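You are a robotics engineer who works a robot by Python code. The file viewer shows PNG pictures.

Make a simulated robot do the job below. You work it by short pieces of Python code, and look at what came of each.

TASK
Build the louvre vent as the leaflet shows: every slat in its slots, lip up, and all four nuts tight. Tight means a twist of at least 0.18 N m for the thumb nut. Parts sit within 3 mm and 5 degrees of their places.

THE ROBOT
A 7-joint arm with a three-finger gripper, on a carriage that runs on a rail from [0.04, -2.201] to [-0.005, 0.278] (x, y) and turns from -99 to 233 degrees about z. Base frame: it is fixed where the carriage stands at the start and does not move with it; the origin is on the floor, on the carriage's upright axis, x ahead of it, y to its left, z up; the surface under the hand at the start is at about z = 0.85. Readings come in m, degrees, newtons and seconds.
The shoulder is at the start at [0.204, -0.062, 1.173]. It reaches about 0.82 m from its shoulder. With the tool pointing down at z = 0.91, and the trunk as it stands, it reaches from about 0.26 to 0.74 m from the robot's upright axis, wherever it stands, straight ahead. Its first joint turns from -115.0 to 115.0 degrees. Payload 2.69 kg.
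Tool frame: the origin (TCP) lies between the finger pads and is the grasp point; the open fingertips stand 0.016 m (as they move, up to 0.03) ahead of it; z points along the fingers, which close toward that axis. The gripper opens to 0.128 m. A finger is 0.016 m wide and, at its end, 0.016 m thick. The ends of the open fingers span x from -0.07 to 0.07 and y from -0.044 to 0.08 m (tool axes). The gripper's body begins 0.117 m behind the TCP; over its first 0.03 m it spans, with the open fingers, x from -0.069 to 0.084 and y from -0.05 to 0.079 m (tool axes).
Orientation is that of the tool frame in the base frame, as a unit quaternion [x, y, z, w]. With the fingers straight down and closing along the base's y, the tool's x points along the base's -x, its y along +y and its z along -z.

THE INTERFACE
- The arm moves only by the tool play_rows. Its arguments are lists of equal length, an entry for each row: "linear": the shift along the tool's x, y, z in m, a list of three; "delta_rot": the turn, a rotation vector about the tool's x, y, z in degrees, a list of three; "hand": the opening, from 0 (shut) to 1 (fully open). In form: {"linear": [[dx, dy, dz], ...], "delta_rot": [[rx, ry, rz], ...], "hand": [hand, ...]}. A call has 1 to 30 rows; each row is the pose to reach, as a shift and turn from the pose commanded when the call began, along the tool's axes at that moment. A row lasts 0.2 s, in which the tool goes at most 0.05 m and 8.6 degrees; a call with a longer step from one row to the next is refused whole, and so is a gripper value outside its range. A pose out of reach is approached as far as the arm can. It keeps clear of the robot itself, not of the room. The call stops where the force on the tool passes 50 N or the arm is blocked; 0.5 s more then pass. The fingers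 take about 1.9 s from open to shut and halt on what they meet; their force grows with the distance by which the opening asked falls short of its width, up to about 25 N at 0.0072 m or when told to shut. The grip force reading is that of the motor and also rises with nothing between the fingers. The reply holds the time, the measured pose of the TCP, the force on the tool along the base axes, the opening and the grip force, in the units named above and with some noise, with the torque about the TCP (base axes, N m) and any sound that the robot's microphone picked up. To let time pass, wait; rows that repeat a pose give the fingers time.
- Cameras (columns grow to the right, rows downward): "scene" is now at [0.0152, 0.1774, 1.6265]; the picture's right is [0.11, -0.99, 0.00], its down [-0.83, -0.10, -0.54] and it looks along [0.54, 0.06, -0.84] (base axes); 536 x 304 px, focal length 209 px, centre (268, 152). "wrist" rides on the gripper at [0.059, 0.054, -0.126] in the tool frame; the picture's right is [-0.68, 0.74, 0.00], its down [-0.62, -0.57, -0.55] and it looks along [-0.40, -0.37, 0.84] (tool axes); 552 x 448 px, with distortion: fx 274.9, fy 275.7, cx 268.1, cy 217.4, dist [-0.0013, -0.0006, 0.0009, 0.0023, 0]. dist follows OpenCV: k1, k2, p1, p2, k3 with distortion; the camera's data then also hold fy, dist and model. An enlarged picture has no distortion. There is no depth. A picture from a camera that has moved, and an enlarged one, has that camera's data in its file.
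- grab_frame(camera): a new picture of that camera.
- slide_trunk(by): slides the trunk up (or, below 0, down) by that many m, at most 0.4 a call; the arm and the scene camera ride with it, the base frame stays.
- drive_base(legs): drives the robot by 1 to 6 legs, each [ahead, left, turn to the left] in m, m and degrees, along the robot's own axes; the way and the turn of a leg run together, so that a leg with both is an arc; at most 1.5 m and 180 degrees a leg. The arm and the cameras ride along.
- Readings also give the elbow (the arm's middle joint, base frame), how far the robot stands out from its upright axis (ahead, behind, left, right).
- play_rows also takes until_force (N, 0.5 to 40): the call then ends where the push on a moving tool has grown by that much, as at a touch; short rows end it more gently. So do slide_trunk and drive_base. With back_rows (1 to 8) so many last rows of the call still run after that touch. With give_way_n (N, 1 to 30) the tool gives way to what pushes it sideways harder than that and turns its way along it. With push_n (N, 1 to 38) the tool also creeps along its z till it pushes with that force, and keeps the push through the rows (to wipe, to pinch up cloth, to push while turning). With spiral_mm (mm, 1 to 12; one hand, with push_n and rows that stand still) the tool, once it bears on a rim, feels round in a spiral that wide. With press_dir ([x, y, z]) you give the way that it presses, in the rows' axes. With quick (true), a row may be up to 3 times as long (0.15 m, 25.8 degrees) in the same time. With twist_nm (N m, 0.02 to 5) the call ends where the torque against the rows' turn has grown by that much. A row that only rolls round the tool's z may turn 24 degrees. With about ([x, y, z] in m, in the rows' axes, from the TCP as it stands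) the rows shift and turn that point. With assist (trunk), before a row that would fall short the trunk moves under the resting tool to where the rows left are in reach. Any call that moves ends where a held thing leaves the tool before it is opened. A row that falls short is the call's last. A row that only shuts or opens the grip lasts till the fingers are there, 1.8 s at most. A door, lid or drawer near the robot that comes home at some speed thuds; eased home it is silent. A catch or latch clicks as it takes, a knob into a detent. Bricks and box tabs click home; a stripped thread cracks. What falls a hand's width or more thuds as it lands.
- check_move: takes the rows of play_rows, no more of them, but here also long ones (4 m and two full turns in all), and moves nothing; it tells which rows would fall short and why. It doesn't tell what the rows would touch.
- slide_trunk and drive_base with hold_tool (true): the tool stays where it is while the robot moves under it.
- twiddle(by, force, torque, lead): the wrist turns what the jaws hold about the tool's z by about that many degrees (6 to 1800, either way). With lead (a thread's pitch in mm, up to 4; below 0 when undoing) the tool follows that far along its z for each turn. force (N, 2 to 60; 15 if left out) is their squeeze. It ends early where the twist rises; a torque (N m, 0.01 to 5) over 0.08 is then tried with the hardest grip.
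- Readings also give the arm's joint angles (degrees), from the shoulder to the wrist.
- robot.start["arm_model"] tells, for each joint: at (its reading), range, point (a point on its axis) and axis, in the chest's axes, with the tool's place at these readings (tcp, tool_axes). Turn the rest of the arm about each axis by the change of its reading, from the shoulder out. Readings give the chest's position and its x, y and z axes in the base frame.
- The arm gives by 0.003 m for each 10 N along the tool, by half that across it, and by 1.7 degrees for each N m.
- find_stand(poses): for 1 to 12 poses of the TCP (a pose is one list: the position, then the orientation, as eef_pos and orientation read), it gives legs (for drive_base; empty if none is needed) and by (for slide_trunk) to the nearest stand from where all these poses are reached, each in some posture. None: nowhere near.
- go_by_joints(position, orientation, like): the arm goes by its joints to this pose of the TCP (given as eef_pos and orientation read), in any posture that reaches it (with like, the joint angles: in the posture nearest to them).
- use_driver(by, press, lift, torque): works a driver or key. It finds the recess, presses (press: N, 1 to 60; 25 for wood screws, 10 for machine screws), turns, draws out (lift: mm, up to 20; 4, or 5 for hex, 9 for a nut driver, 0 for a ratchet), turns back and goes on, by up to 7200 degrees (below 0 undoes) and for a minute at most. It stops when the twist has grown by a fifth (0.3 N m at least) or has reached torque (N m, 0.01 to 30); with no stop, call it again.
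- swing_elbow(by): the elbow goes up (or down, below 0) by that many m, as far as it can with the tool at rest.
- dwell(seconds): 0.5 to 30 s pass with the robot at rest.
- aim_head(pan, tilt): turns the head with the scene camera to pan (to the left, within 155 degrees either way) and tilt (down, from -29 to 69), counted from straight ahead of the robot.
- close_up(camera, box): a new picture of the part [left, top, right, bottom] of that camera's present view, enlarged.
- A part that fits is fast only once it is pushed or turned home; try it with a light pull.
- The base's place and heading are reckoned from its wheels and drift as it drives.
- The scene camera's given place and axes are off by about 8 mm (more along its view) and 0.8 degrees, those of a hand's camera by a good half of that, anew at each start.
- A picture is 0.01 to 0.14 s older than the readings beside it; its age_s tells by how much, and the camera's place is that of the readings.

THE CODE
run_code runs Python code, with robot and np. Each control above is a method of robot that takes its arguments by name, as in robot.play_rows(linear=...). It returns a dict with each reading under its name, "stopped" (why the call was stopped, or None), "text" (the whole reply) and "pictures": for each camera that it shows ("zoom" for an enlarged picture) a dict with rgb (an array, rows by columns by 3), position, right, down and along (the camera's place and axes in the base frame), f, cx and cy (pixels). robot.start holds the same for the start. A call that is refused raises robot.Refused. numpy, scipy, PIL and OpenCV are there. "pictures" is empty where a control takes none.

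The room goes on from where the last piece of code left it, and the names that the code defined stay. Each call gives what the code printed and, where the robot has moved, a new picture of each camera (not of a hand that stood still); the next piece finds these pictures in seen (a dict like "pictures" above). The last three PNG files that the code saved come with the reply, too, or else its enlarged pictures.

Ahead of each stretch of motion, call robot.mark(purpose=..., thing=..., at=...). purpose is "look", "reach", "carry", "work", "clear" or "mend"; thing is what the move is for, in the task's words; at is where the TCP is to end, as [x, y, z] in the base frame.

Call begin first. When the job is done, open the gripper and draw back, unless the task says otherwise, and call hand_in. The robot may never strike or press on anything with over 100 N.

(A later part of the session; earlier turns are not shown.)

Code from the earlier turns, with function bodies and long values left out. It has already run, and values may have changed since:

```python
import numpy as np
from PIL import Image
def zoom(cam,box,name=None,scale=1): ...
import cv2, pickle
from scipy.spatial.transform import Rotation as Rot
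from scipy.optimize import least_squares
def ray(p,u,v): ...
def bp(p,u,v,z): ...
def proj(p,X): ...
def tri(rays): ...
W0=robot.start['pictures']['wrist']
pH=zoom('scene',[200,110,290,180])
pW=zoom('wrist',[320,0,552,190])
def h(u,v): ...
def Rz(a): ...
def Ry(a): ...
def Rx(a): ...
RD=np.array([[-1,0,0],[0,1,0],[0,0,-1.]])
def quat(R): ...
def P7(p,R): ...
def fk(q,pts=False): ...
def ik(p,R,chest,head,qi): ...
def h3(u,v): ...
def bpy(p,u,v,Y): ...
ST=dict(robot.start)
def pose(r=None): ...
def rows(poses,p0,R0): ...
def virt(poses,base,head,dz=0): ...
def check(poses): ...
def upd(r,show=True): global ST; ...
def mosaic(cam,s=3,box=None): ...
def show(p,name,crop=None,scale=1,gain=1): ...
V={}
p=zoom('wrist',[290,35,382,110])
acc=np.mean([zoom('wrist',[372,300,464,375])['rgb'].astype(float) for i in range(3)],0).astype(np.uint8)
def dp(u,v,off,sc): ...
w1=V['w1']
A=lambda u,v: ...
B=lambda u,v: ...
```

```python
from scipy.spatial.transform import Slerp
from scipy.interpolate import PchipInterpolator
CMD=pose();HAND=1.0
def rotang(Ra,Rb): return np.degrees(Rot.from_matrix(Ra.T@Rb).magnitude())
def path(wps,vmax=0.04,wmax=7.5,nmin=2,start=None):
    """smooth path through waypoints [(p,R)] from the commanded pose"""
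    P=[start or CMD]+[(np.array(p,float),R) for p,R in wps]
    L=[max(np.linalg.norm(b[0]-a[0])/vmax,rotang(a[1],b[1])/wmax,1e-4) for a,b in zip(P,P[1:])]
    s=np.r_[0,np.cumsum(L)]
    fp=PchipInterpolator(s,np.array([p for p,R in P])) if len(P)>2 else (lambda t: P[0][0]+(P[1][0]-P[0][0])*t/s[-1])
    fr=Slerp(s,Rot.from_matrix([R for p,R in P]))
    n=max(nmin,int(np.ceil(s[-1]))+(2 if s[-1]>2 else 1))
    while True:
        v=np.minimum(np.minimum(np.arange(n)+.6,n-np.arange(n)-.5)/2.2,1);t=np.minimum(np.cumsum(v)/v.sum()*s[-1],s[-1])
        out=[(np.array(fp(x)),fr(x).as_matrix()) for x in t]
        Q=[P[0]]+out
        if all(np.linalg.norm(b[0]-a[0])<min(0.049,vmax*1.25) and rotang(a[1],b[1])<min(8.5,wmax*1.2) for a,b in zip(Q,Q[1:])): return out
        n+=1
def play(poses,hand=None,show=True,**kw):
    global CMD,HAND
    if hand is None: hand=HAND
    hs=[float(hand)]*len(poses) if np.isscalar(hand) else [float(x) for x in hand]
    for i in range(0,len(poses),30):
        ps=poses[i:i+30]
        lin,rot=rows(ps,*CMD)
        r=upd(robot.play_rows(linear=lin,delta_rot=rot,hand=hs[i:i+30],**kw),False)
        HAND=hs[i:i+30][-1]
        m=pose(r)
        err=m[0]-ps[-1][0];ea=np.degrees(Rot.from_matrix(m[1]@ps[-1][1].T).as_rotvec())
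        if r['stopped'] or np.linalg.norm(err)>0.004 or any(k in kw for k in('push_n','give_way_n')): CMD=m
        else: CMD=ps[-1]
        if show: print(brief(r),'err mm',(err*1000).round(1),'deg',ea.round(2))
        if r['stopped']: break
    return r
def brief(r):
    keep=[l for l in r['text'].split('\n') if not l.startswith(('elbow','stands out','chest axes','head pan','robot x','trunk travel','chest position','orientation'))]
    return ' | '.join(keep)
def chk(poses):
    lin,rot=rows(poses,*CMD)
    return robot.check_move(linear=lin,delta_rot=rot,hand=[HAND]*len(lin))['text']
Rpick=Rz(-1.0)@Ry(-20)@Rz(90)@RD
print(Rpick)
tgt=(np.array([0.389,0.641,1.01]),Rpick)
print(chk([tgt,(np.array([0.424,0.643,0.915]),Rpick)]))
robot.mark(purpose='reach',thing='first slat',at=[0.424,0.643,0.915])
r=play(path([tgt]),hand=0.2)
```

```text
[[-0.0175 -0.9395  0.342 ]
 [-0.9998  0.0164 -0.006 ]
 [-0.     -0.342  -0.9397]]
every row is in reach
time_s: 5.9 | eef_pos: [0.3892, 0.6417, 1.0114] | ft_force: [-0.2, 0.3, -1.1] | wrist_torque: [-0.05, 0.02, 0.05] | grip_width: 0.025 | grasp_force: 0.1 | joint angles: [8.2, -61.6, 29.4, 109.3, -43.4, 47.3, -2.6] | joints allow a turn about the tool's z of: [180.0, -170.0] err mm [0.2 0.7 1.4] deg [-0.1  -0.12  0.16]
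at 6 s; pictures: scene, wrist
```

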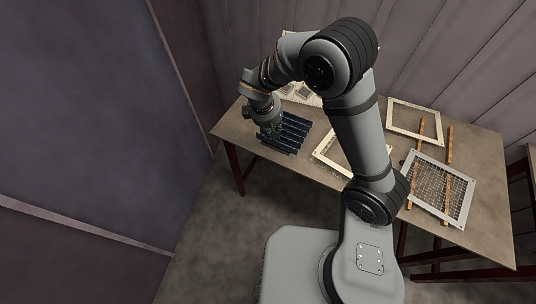

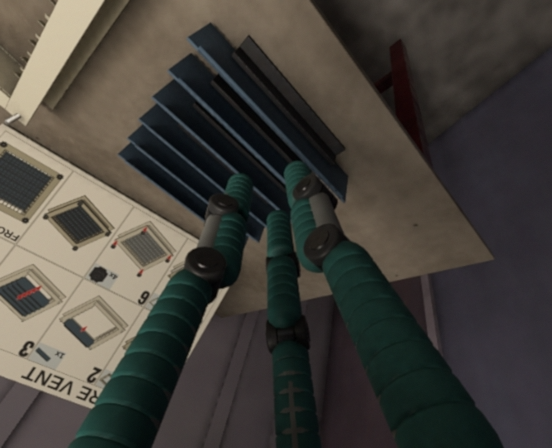

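```python
V['w2']=mosaic('wrist',4,(0,0,405,320))
w2=V['w2']
show(w2,'a.png',(420,50,1450,1050),1.4,1.8)
show(w2,'b.png',(0,0,600,700),1.5,1.2)
p=zoom('wrist',[215,145,345,250]);show(p,'c.png',None,2.5,1.8);pF=p
print(ST['text'])
```

```text
time_s: 5.9
eef_pos: [0.3892, 0.6417, 1.0114]
orientation: [-0.691, 0.701, -0.125, 0.122]
ft_force: [-0.2, 0.3, -1.1]
wrist_torque: [-0.05, 0.02, 0.05]
grip_width: 0.025
grasp_force: 0.1
joint angles: [8.2, -61.6, 29.4, 109.3, -43.4, 47.3, -2.6]
elbow: [0.2446, 0.4683, 1.4266]
joints allow a turn about the tool's z of: [180.0, -170.0]
trunk travel left (down, up): [-0.81, 0.18]
robot x, y, heading: [-0.0061, 0.251, 21.7]
stands out: [0.55, 1.06, 0.316, 2.525]
chest position: [-0.0054, 0.2439, 1.1924]
chest axes: [[0.9278, 0.373, 0.0], [-0.373, 0.9278, 0.0], [0.0, 0.0, 1.0]]
head pan, tilt: [6.5, 57.0]
at 6 s; pictures: a.png, b.png, c.png
```

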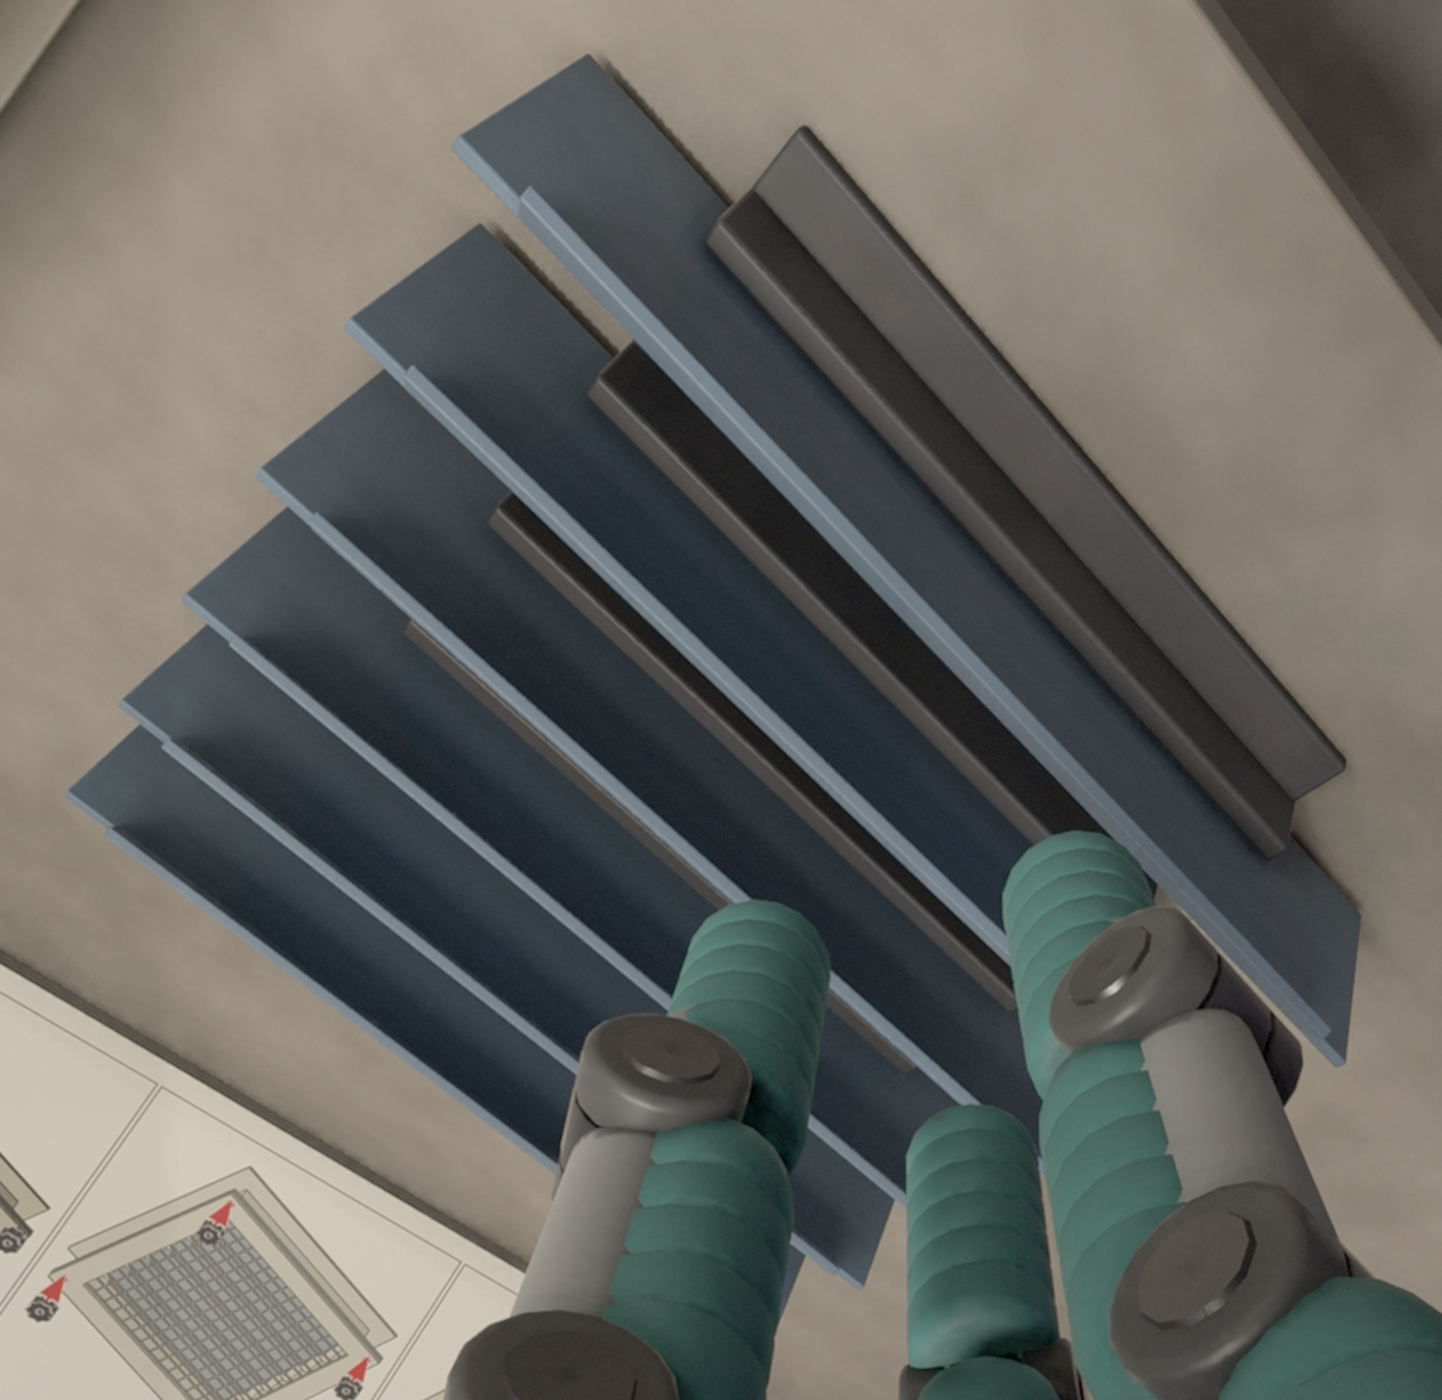

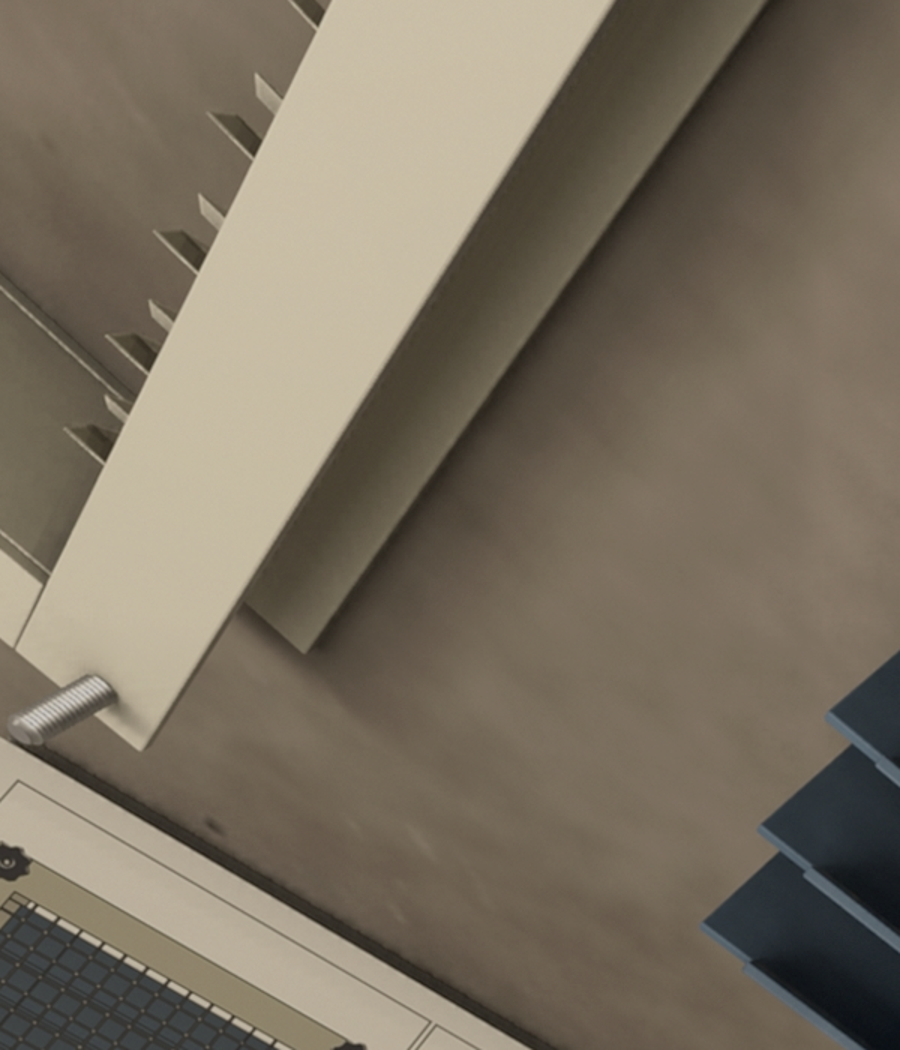

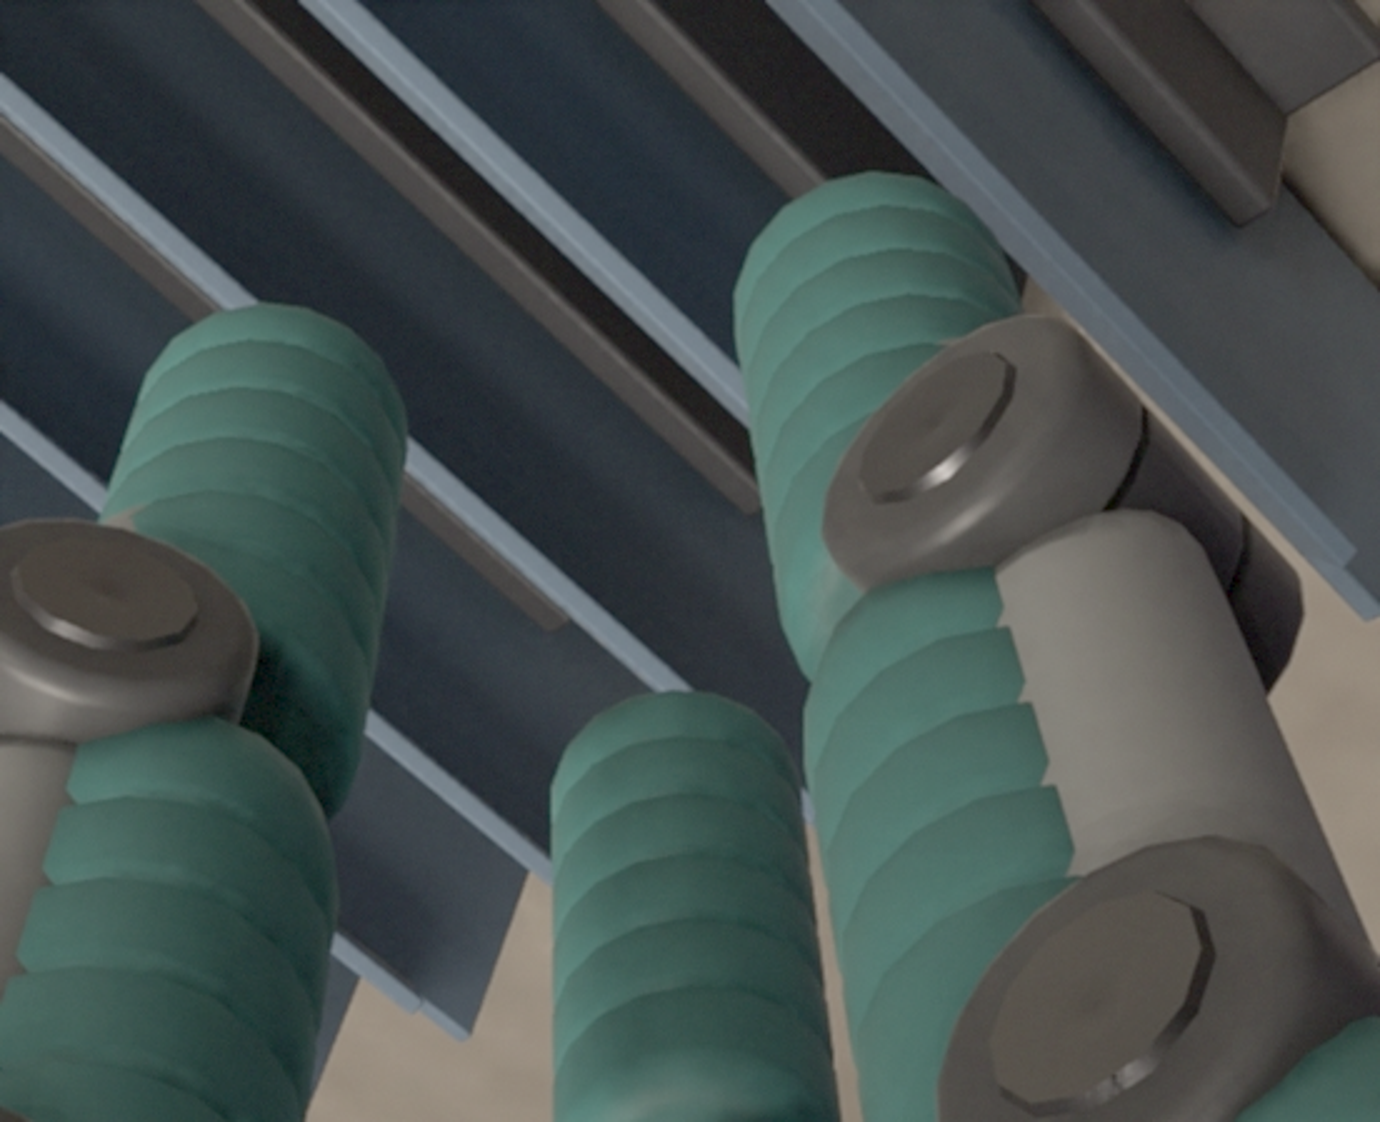

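```python
def camR(p): 
    R=np.c_[p['right'],p['down'],p['along']];U,_,Vt=np.linalg.svd(R);return U@Vt
# nominal mount from readings
ms=[]
for p,(tp,tR) in [(W0,pose(robot.start)),(w1,w1['tcp']),(w2,w2['tcp'])]:
    ms.append((tR.T@(p['position']-tp),tR.T@camR(p)));print(ms[-1][0],Rot.from_matrix(ms[-1][1]).as_rotvec(degrees=True))
MT=np.mean([m[0] for m in ms],0);MR=Rot.from_matrix([m[1] for m in ms]).mean().as_matrix()
def tcp_of(p):
    R=camR(p)@MR.T;return p['position']-R@MT,R
def corr(p,x):
    """picture with corrected mount; x=(dt in tool, rotvec in tool)"""
    tp,tR=tcp_of(p);R=tR@Rot.from_rotvec(x[3:6]).as_matrix()@MR
    q=dict(p);q['position']=tp+tR@(MT+x[:3]);q['right'],q['down'],q['along']=R.T
    return q
def toolcam(p,x):
    R=Rot.from_rotvec(x[3:6]).as_matrix()@MR
    q=dict(p);q['position']=MT+x[:3];q['right'],q['down'],q['along']=R.T
    return q
A2=lambda u,v: dp(u,v,(420,50),1.4);B2=lambda u,v: dp(u,v,(0,0),1.5)
OBS={'s1':[('w1',B(110,331)),('w2',A2(453,148))],'s1b':[('w1',B(86,311)),('w2',A2(590,54))],
's2':[('w1',B(158,492)),('w2',A2(346,327))],'s2b':[('w1',B(129,460)),('w2',A2(481,224))],
's3':[('w1',B(198,639)),('w2',A2(258,475))],'s4':[('w1',B(236,772)),('w2',A2(183,600))],'s5':[('w1',B(271,893)),('w2',A2(120,705))],'s6':[('w1',B(302,1005)),('w2',A2(66,795))],
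's5L':[('w1',B(1104,589)),('w2',A2(860,1289))],'rack':[('w1',B(185,175)),('w2',A2(804,127))],
'FL':[('w1',A(1137,884)),('w2',B2(145,750))],'stFL':[('w1',A(1106,899)),('w2',B2(25,731))],'FLlow':[('w1',A(1127,815)),('w2',B2(307,653))]}
for k,o in OBS.items():
    X,e=tri([ray(V[n],*uv) for n,uv in o]);print(k,X,np.round(np.array(e)*1000,2))
def greenmask(a):
    a=cv2.GaussianBlur(a.astype(np.float32),(0,0),0.8)
    return (a[...,1]-a[...,0])/(a.sum(-1)+10)
def draw_fingers(p,x,w,ztip,r=0.008,name='a.png',crop=None,sc=1.5):
    q=toolcam(p,x);im=np.clip(255*(p['rgb']/255.)**(1/1.8),0,255).astype(np.uint8)
    im=cv2.resize(im,None,fx=sc,fy=sc,interpolation=cv2.INTER_CUBIC)
    for a in (90,210,330):
        cen=np.array([np.cos(np.radians(a)),np.sin(np.radians(a)),0])*(w/2+r)
        pts=[]
        sp=np.random.randn(3000,3);sp/=np.linalg.norm(sp,axis=1)[:,None]
        for z in (ztip-r,ztip-0.03): pts.append(cen+[0,0,z]+r*sp)
        uv=(proj(q,np.vstack(pts))+.5)*sc-.5
        hull=cv2.convexHull((uv*16).astype(np.int32));cv2.polylines(im,[hull],True,(255,0,0),1,cv2.LINE_AA,4)
    if crop: im=im[int(crop[1]*sc):int(crop[3]*sc),int(crop[0]*sc):int(crop[2]*sc)]
    Image.fromarray(im).save(name)
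draw_fingers(w2,np.zeros(6),0.0256,0.02,name='a.png',crop=(800,550,1400,1100),sc=2)
draw_fingers(w1,np.zeros(6),0.128,0.016,name='b.png',crop=(350,350,1800,1450),sc=1)
```

```text
[ 0.0594  0.0567 -0.1253] [-16.6825 -38.4031 128.0024]
[ 0.0574  0.0559 -0.1266] [-16.8131 -38.2483 127.9825]
[ 0.0587  0.0546 -0.1265] [-16.7006 -38.2498 127.9611]
s1 [0.4232 0.5411 0.894 ] [0.59 0.59]
s1b [0.4214 0.5409 0.8488] [0.88 0.88]
s2 [0.4572 0.5421 0.8943] [0.8 0.8]
s2b [0.4561 0.5417 0.8489] [0.85 0.85]
s3 [0.4915 0.5427 0.8939] [0.61 0.61]
s4 [0.5255 0.5436 0.8944] [0.57 0.57]
s5 [0.5595 0.5444 0.8946] [0.64 0.64]
s6 [0.5939 0.5451 0.8942] [0.62 0.62]
s5L [0.5568 0.7449 0.8914] [0.08 0.08]
rack [0.4039 0.5703 0.8458] [0.86 0.86]
FL [0.6649 0.4465 0.8919] [0.64 0.64]
stFL [0.654  0.4383 0.9098] [0.57 0.57]
FLlow [0.6657 0.4459 0.8492] [0.78 0.78]
at 6 s; pictures: a.png, b.png
```

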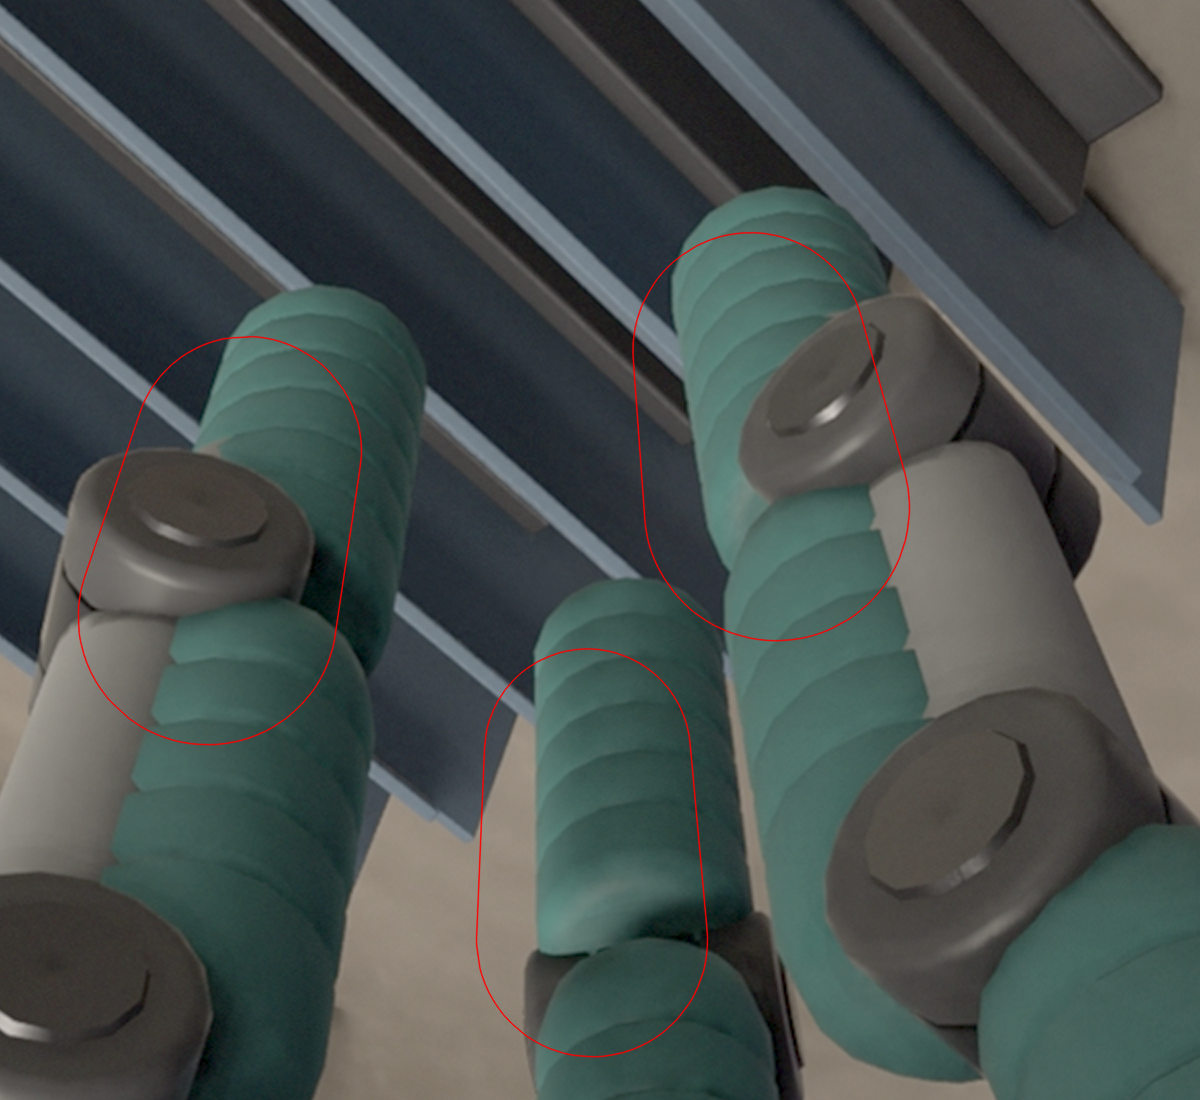

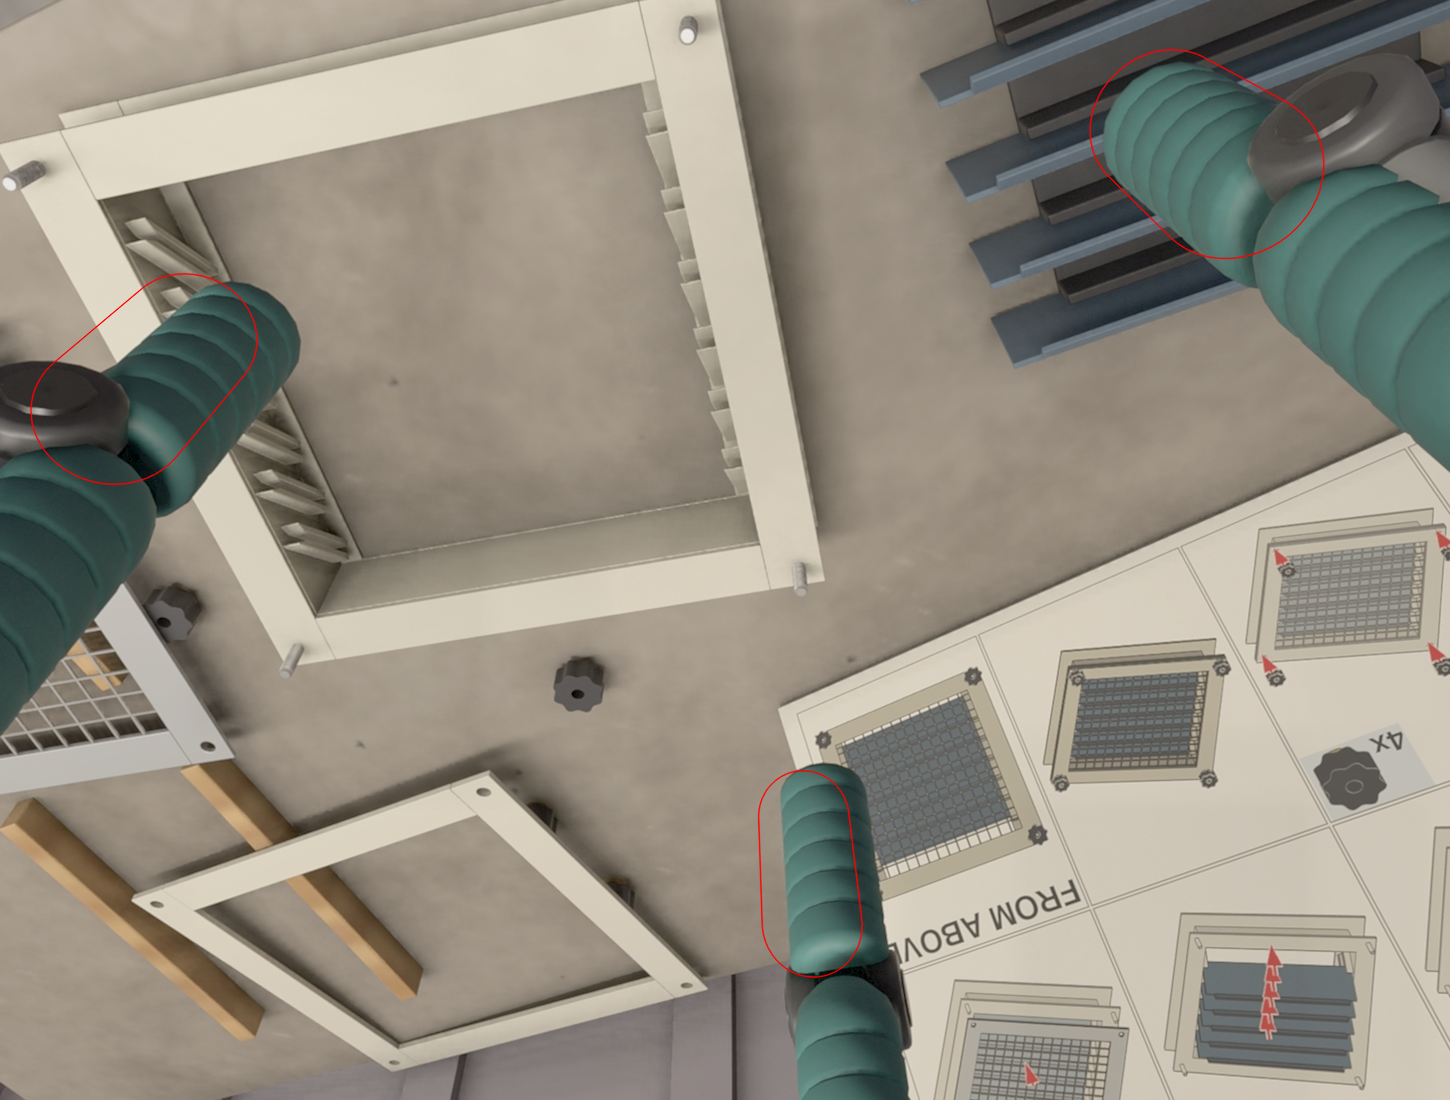

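```python
for i in range(3):
    r=robot.grab_frame(camera='wrist');print(r['text'][:200],r['pictures']['wrist']['position'],list(r.keys()))
def finger_contour(p,center,rad,thr=0.055):
    g=greenmask(p['rgb']);m=(g>thr).astype(np.uint8)
    m=cv2.morphologyEx(m,cv2.MORPH_OPEN,np.ones((5,5),np.uint8))
    cs,_=cv2.findContours(m,cv2.RETR_LIST,cv2.CHAIN_APPROX_NONE)
    P=np.vstack([c[:,0] for c in cs if len(c)>200]).astype(float)
    return P[np.linalg.norm(P-center,axis=1)<rad]
g=greenmask(w2['rgb']);Image.fromarray(np.clip(128+g*800,0,255).astype(np.uint8)[550:1100,800:1400]).resize((1200,1100)).save('a.png')
g=greenmask(w1['rgb']);Image.fromarray(np.clip(128+g*800,0,255).astype(np.uint8)[350:1450,350:1800]).save('b.png')
```

```text
taken [0.2936 0.5846 1.1115] ['stopped', 'text', 'taken', 'pictures']
taken [0.2936 0.5846 1.1115] ['stopped', 'text', 'taken', 'pictures']
taken [0.2936 0.5846 1.1115] ['stopped', 'text', 'taken', 'pictures']
at 6 s; pictures: a.png, b.png
```

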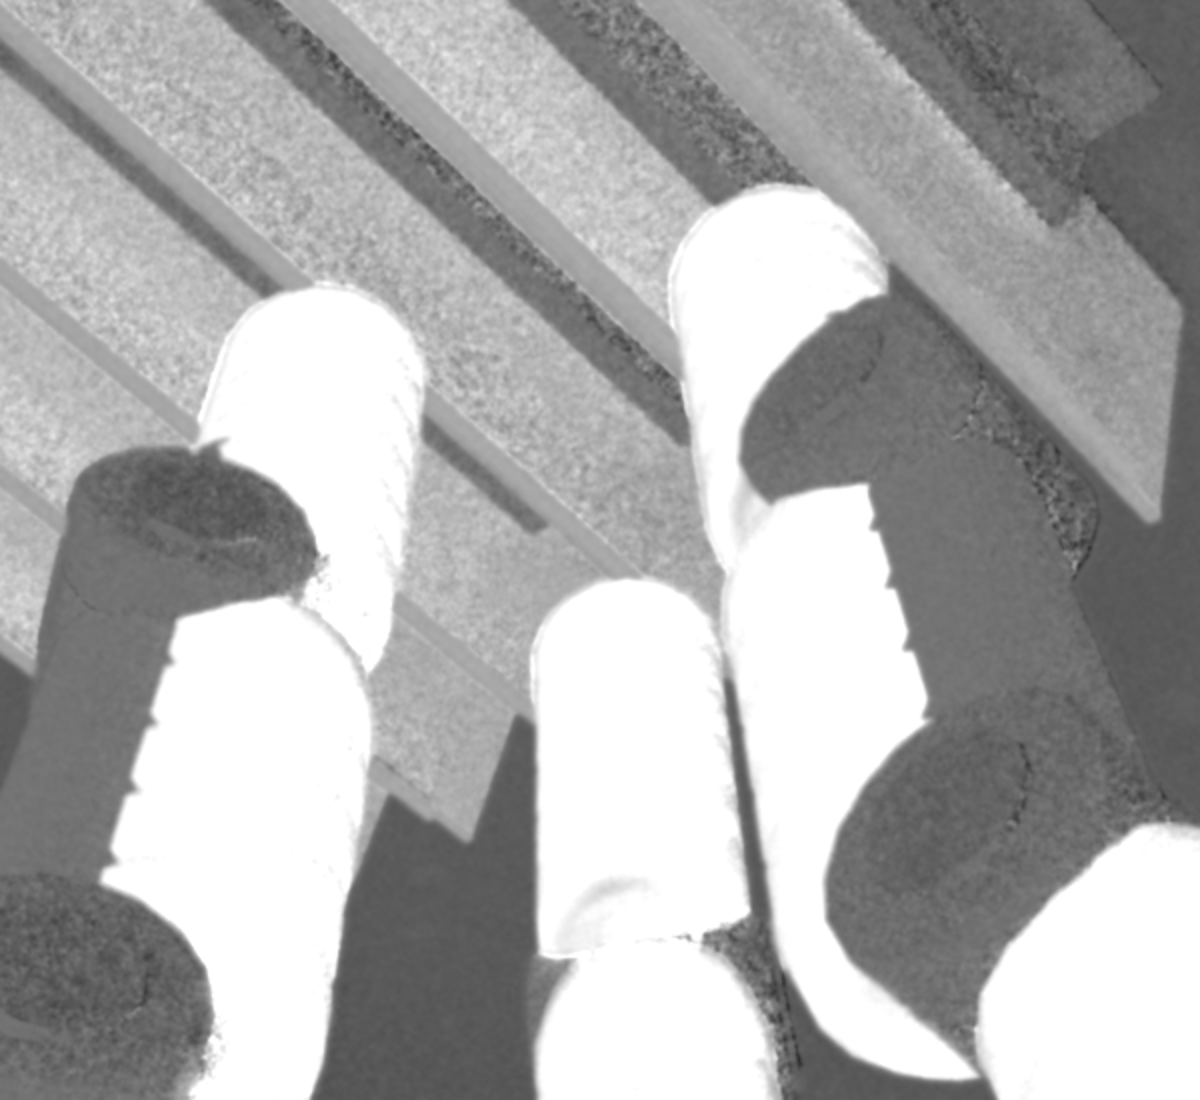

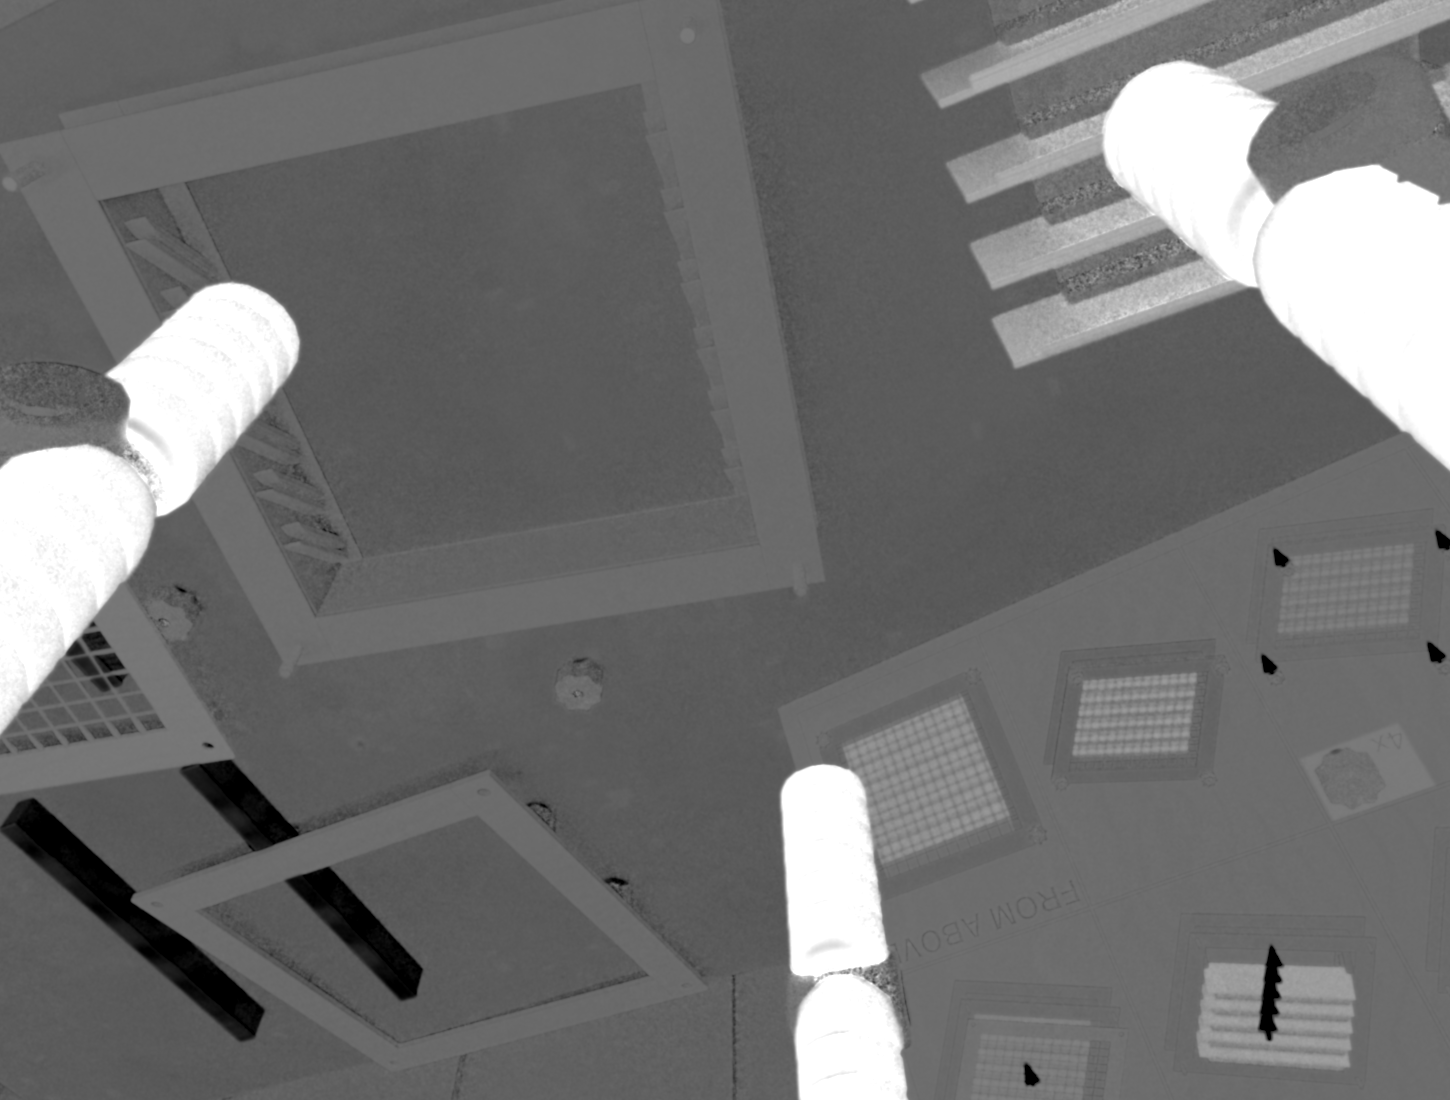

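```python
FO={'w2':((800,550),2,{330:[(197,443),(215,385),(237,325),(270,297),(325,285),(375,298),(410,332),(426,385),(415,470),(402,550),(392,625)],
210:[(537,940),(536,800),(535,660),(555,612),(590,585),(635,578),(680,592),(708,622),(722,680),(735,790),(748,900)],
90:[(715,550),(690,420),(673,300),(685,240),(720,203),(780,186),(830,202),(865,238),(888,280)]}),
'w1':((350,350),1,{330:[(108,378),(150,335),(195,297),(235,283),(270,293),(295,325),(297,355),(262,410),(225,458),(190,498)],
210:[(791,965),(786,880),(782,800),(795,775),(825,765),(852,773),(866,800),(877,880),(886,955)],
90:[(1240,278),(1180,232),(1125,186),(1106,150),(1110,110),(1140,76),(1180,62),(1220,73),(1272,101)]})}
TH=np.linspace(0,2*np.pi,90,endpoint=False)
def fing_res(q,uvs,ang,Rr,zt,tilt,r,rho,taper):
    er=np.array([np.cos(np.radians(ang)),np.sin(np.radians(ang)),0]);ez=np.array([0,0,1.]);et=np.cross(ez,er)
    ax=ez*np.cos(tilt)-er*np.sin(tilt);e1=np.cross(et,ax)
    c0=er*Rr+ez*zt-ax*rho
    res=[]
    for uv in uvs:
        o,d=ray(q,*uv)
        a=np.cross(d,ax);a/=np.linalg.norm(a);b=np.cross(d,a)
        N=np.outer(np.cos(TH),a)+np.outer(np.sin(TH),b)
        rad=np.hypot(N@e1,N@et)
        sup=np.maximum(N@c0+(r-rho)*rad+rho,N@(c0-ax*0.05)+(r+taper-rho)*rad+rho)
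        res.append(np.max(N@o-sup))
    return np.array(res)
names=list(OBS)
def BAres(z,rho=None):
    x=z[:6];r=z[6];rh=z[7];taper=z[8];res=[x[:3]/0.004,x[3:]/0.007,[(r-0.008)/0.001],[(z[10]-0.016)/0.0006]]
    for i,n in enumerate(('w1','w2')):
        off,sc,D=FO[n];q=toolcam(V[n],x)
        for ang,pts in D.items():
            res.append(fing_res(q,[dp(u,v,off,sc) for u,v in pts],ang,z[9+3*i],z[10+3*i],z[11+3*i],r,rh,taper)/0.0002)
    for k in names:
        rs=[ray(corr(V[n],x),*uv) for n,uv in OBS[k]]
        X,e=tri(rs);res.append(np.cross(X-rs[0][0],rs[0][1])/0.0006)
    return np.concatenate(res)
z0=np.r_[np.zeros(6),0.008,0.006,0,0.072,0.016,0,0.0208,0.028,0]
s=least_squares(BAres,z0,x_scale=0.001,diff_step=None);z=s.x
print('mount',z[:3]*1000,np.degrees(z[3:6]),'r,rho,taper',z[6:9]*1000,'open',z[9:11]*1000,np.degrees(z[11]),'narrow',z[12:14]*1000,np.degrees(z[14]),'rms',np.sqrt(np.mean(s.fun**2)))
cov=np.linalg.inv(s.jac.T@s.jac);print(np.sqrt(np.diag(cov))*1000)
XM=z[:6]
for k,o in OBS.items():
    X,e=tri([ray(corr(V[n],XM),*uv) for n,uv in o]);print(k,X,np.round(np.array(e)*1000,2))
```

```text
mount [ 2.2503 -2.7908  2.0124] [-0.2177  0.0331  0.2987] r,rho,taper [ 7.5252  3.7821 -0.0047] open [69.8112 15.9013] 0.896995095576224 narrow [19.9546 29.8553] 0.9235540503894883 rms 0.6390885247845894
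Traceback (most recent call last):
  File "code22", line 36, in <module>
    cov=np.linalg.inv(s.jac.T@s.jac);print(np.sqrt(np.diag(cov))*1000)
numpy.linalg.LinAlgError: Singular matrix
at 6 s; pictures: none, as the robot has not moved
```

```python
XM=z[:6].copy()
TP={}
for k,o in OBS.items():
    X,e=tri([ray(corr(V[n],XM),*uv) for n,uv in o]);TP[k]=X;print(k,X,np.round(np.array(e)*1000,2))
c1=corr(w1,XM);c2=corr(w2,XM)
print('s1 left top',bp(c2,*A2(1340,1066),TP['s1'][2]),'bottom',bp(c2,*A2(1361,915),TP['s1b'][2]),'near top',bp(c2,*A2(461,135),TP['s1'][2]))
for uv in [(1120,85),(1120,73),(1113,271),(1109,439),(1104,589),(1100,725)]: print(bp(c1,*B(*uv),TP['s1'][2]))
show(w1,'a.png',(1190,170,1330,380),6,1.8)
show(w2,'b.png',(640,120,850,340),6,1.8)
```

```text
s1 [0.4214 0.5389 0.8984] [0.31 0.31]
s1b [0.4196 0.5388 0.8544] [0. 0.]
s2 [0.4549 0.5397 0.8982] [0.01 0.01]
s2b [0.4536 0.5394 0.854 ] [0.05 0.05]
s3 [0.4888 0.5401 0.8973] [0.11 0.11]
s4 [0.5224 0.5407 0.8973] [0.08 0.08]
s5 [0.5561 0.5414 0.897 ] [0.06 0.06]
s6 [0.5903 0.5418 0.8961] [0.1 0.1]
s5L [0.5539 0.7381 0.895 ] [0.45 0.45]
rack [0.4024 0.5676 0.8525] [0.06 0.06]
FL [0.6608 0.4441 0.8925] [0.12 0.12]
stFL [0.6501 0.4359 0.9102] [0.24 0.24]
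FLlow [0.6611 0.4436 0.8506] [0.04 0.04]
s1 left top [0.4171 0.734  0.8984] bottom [0.416  0.7342 0.8544] near top [0.4194 0.5391 0.8984]
[0.4522 0.7354 0.8984]
[0.4501 0.7353 0.8984]
[0.4855 0.7356 0.8984]
[0.5192 0.7362 0.8984]
[0.5524 0.7365 0.8984]
[0.5855 0.7369 0.8984]
at 6 s; pictures: a.png, b.png
```

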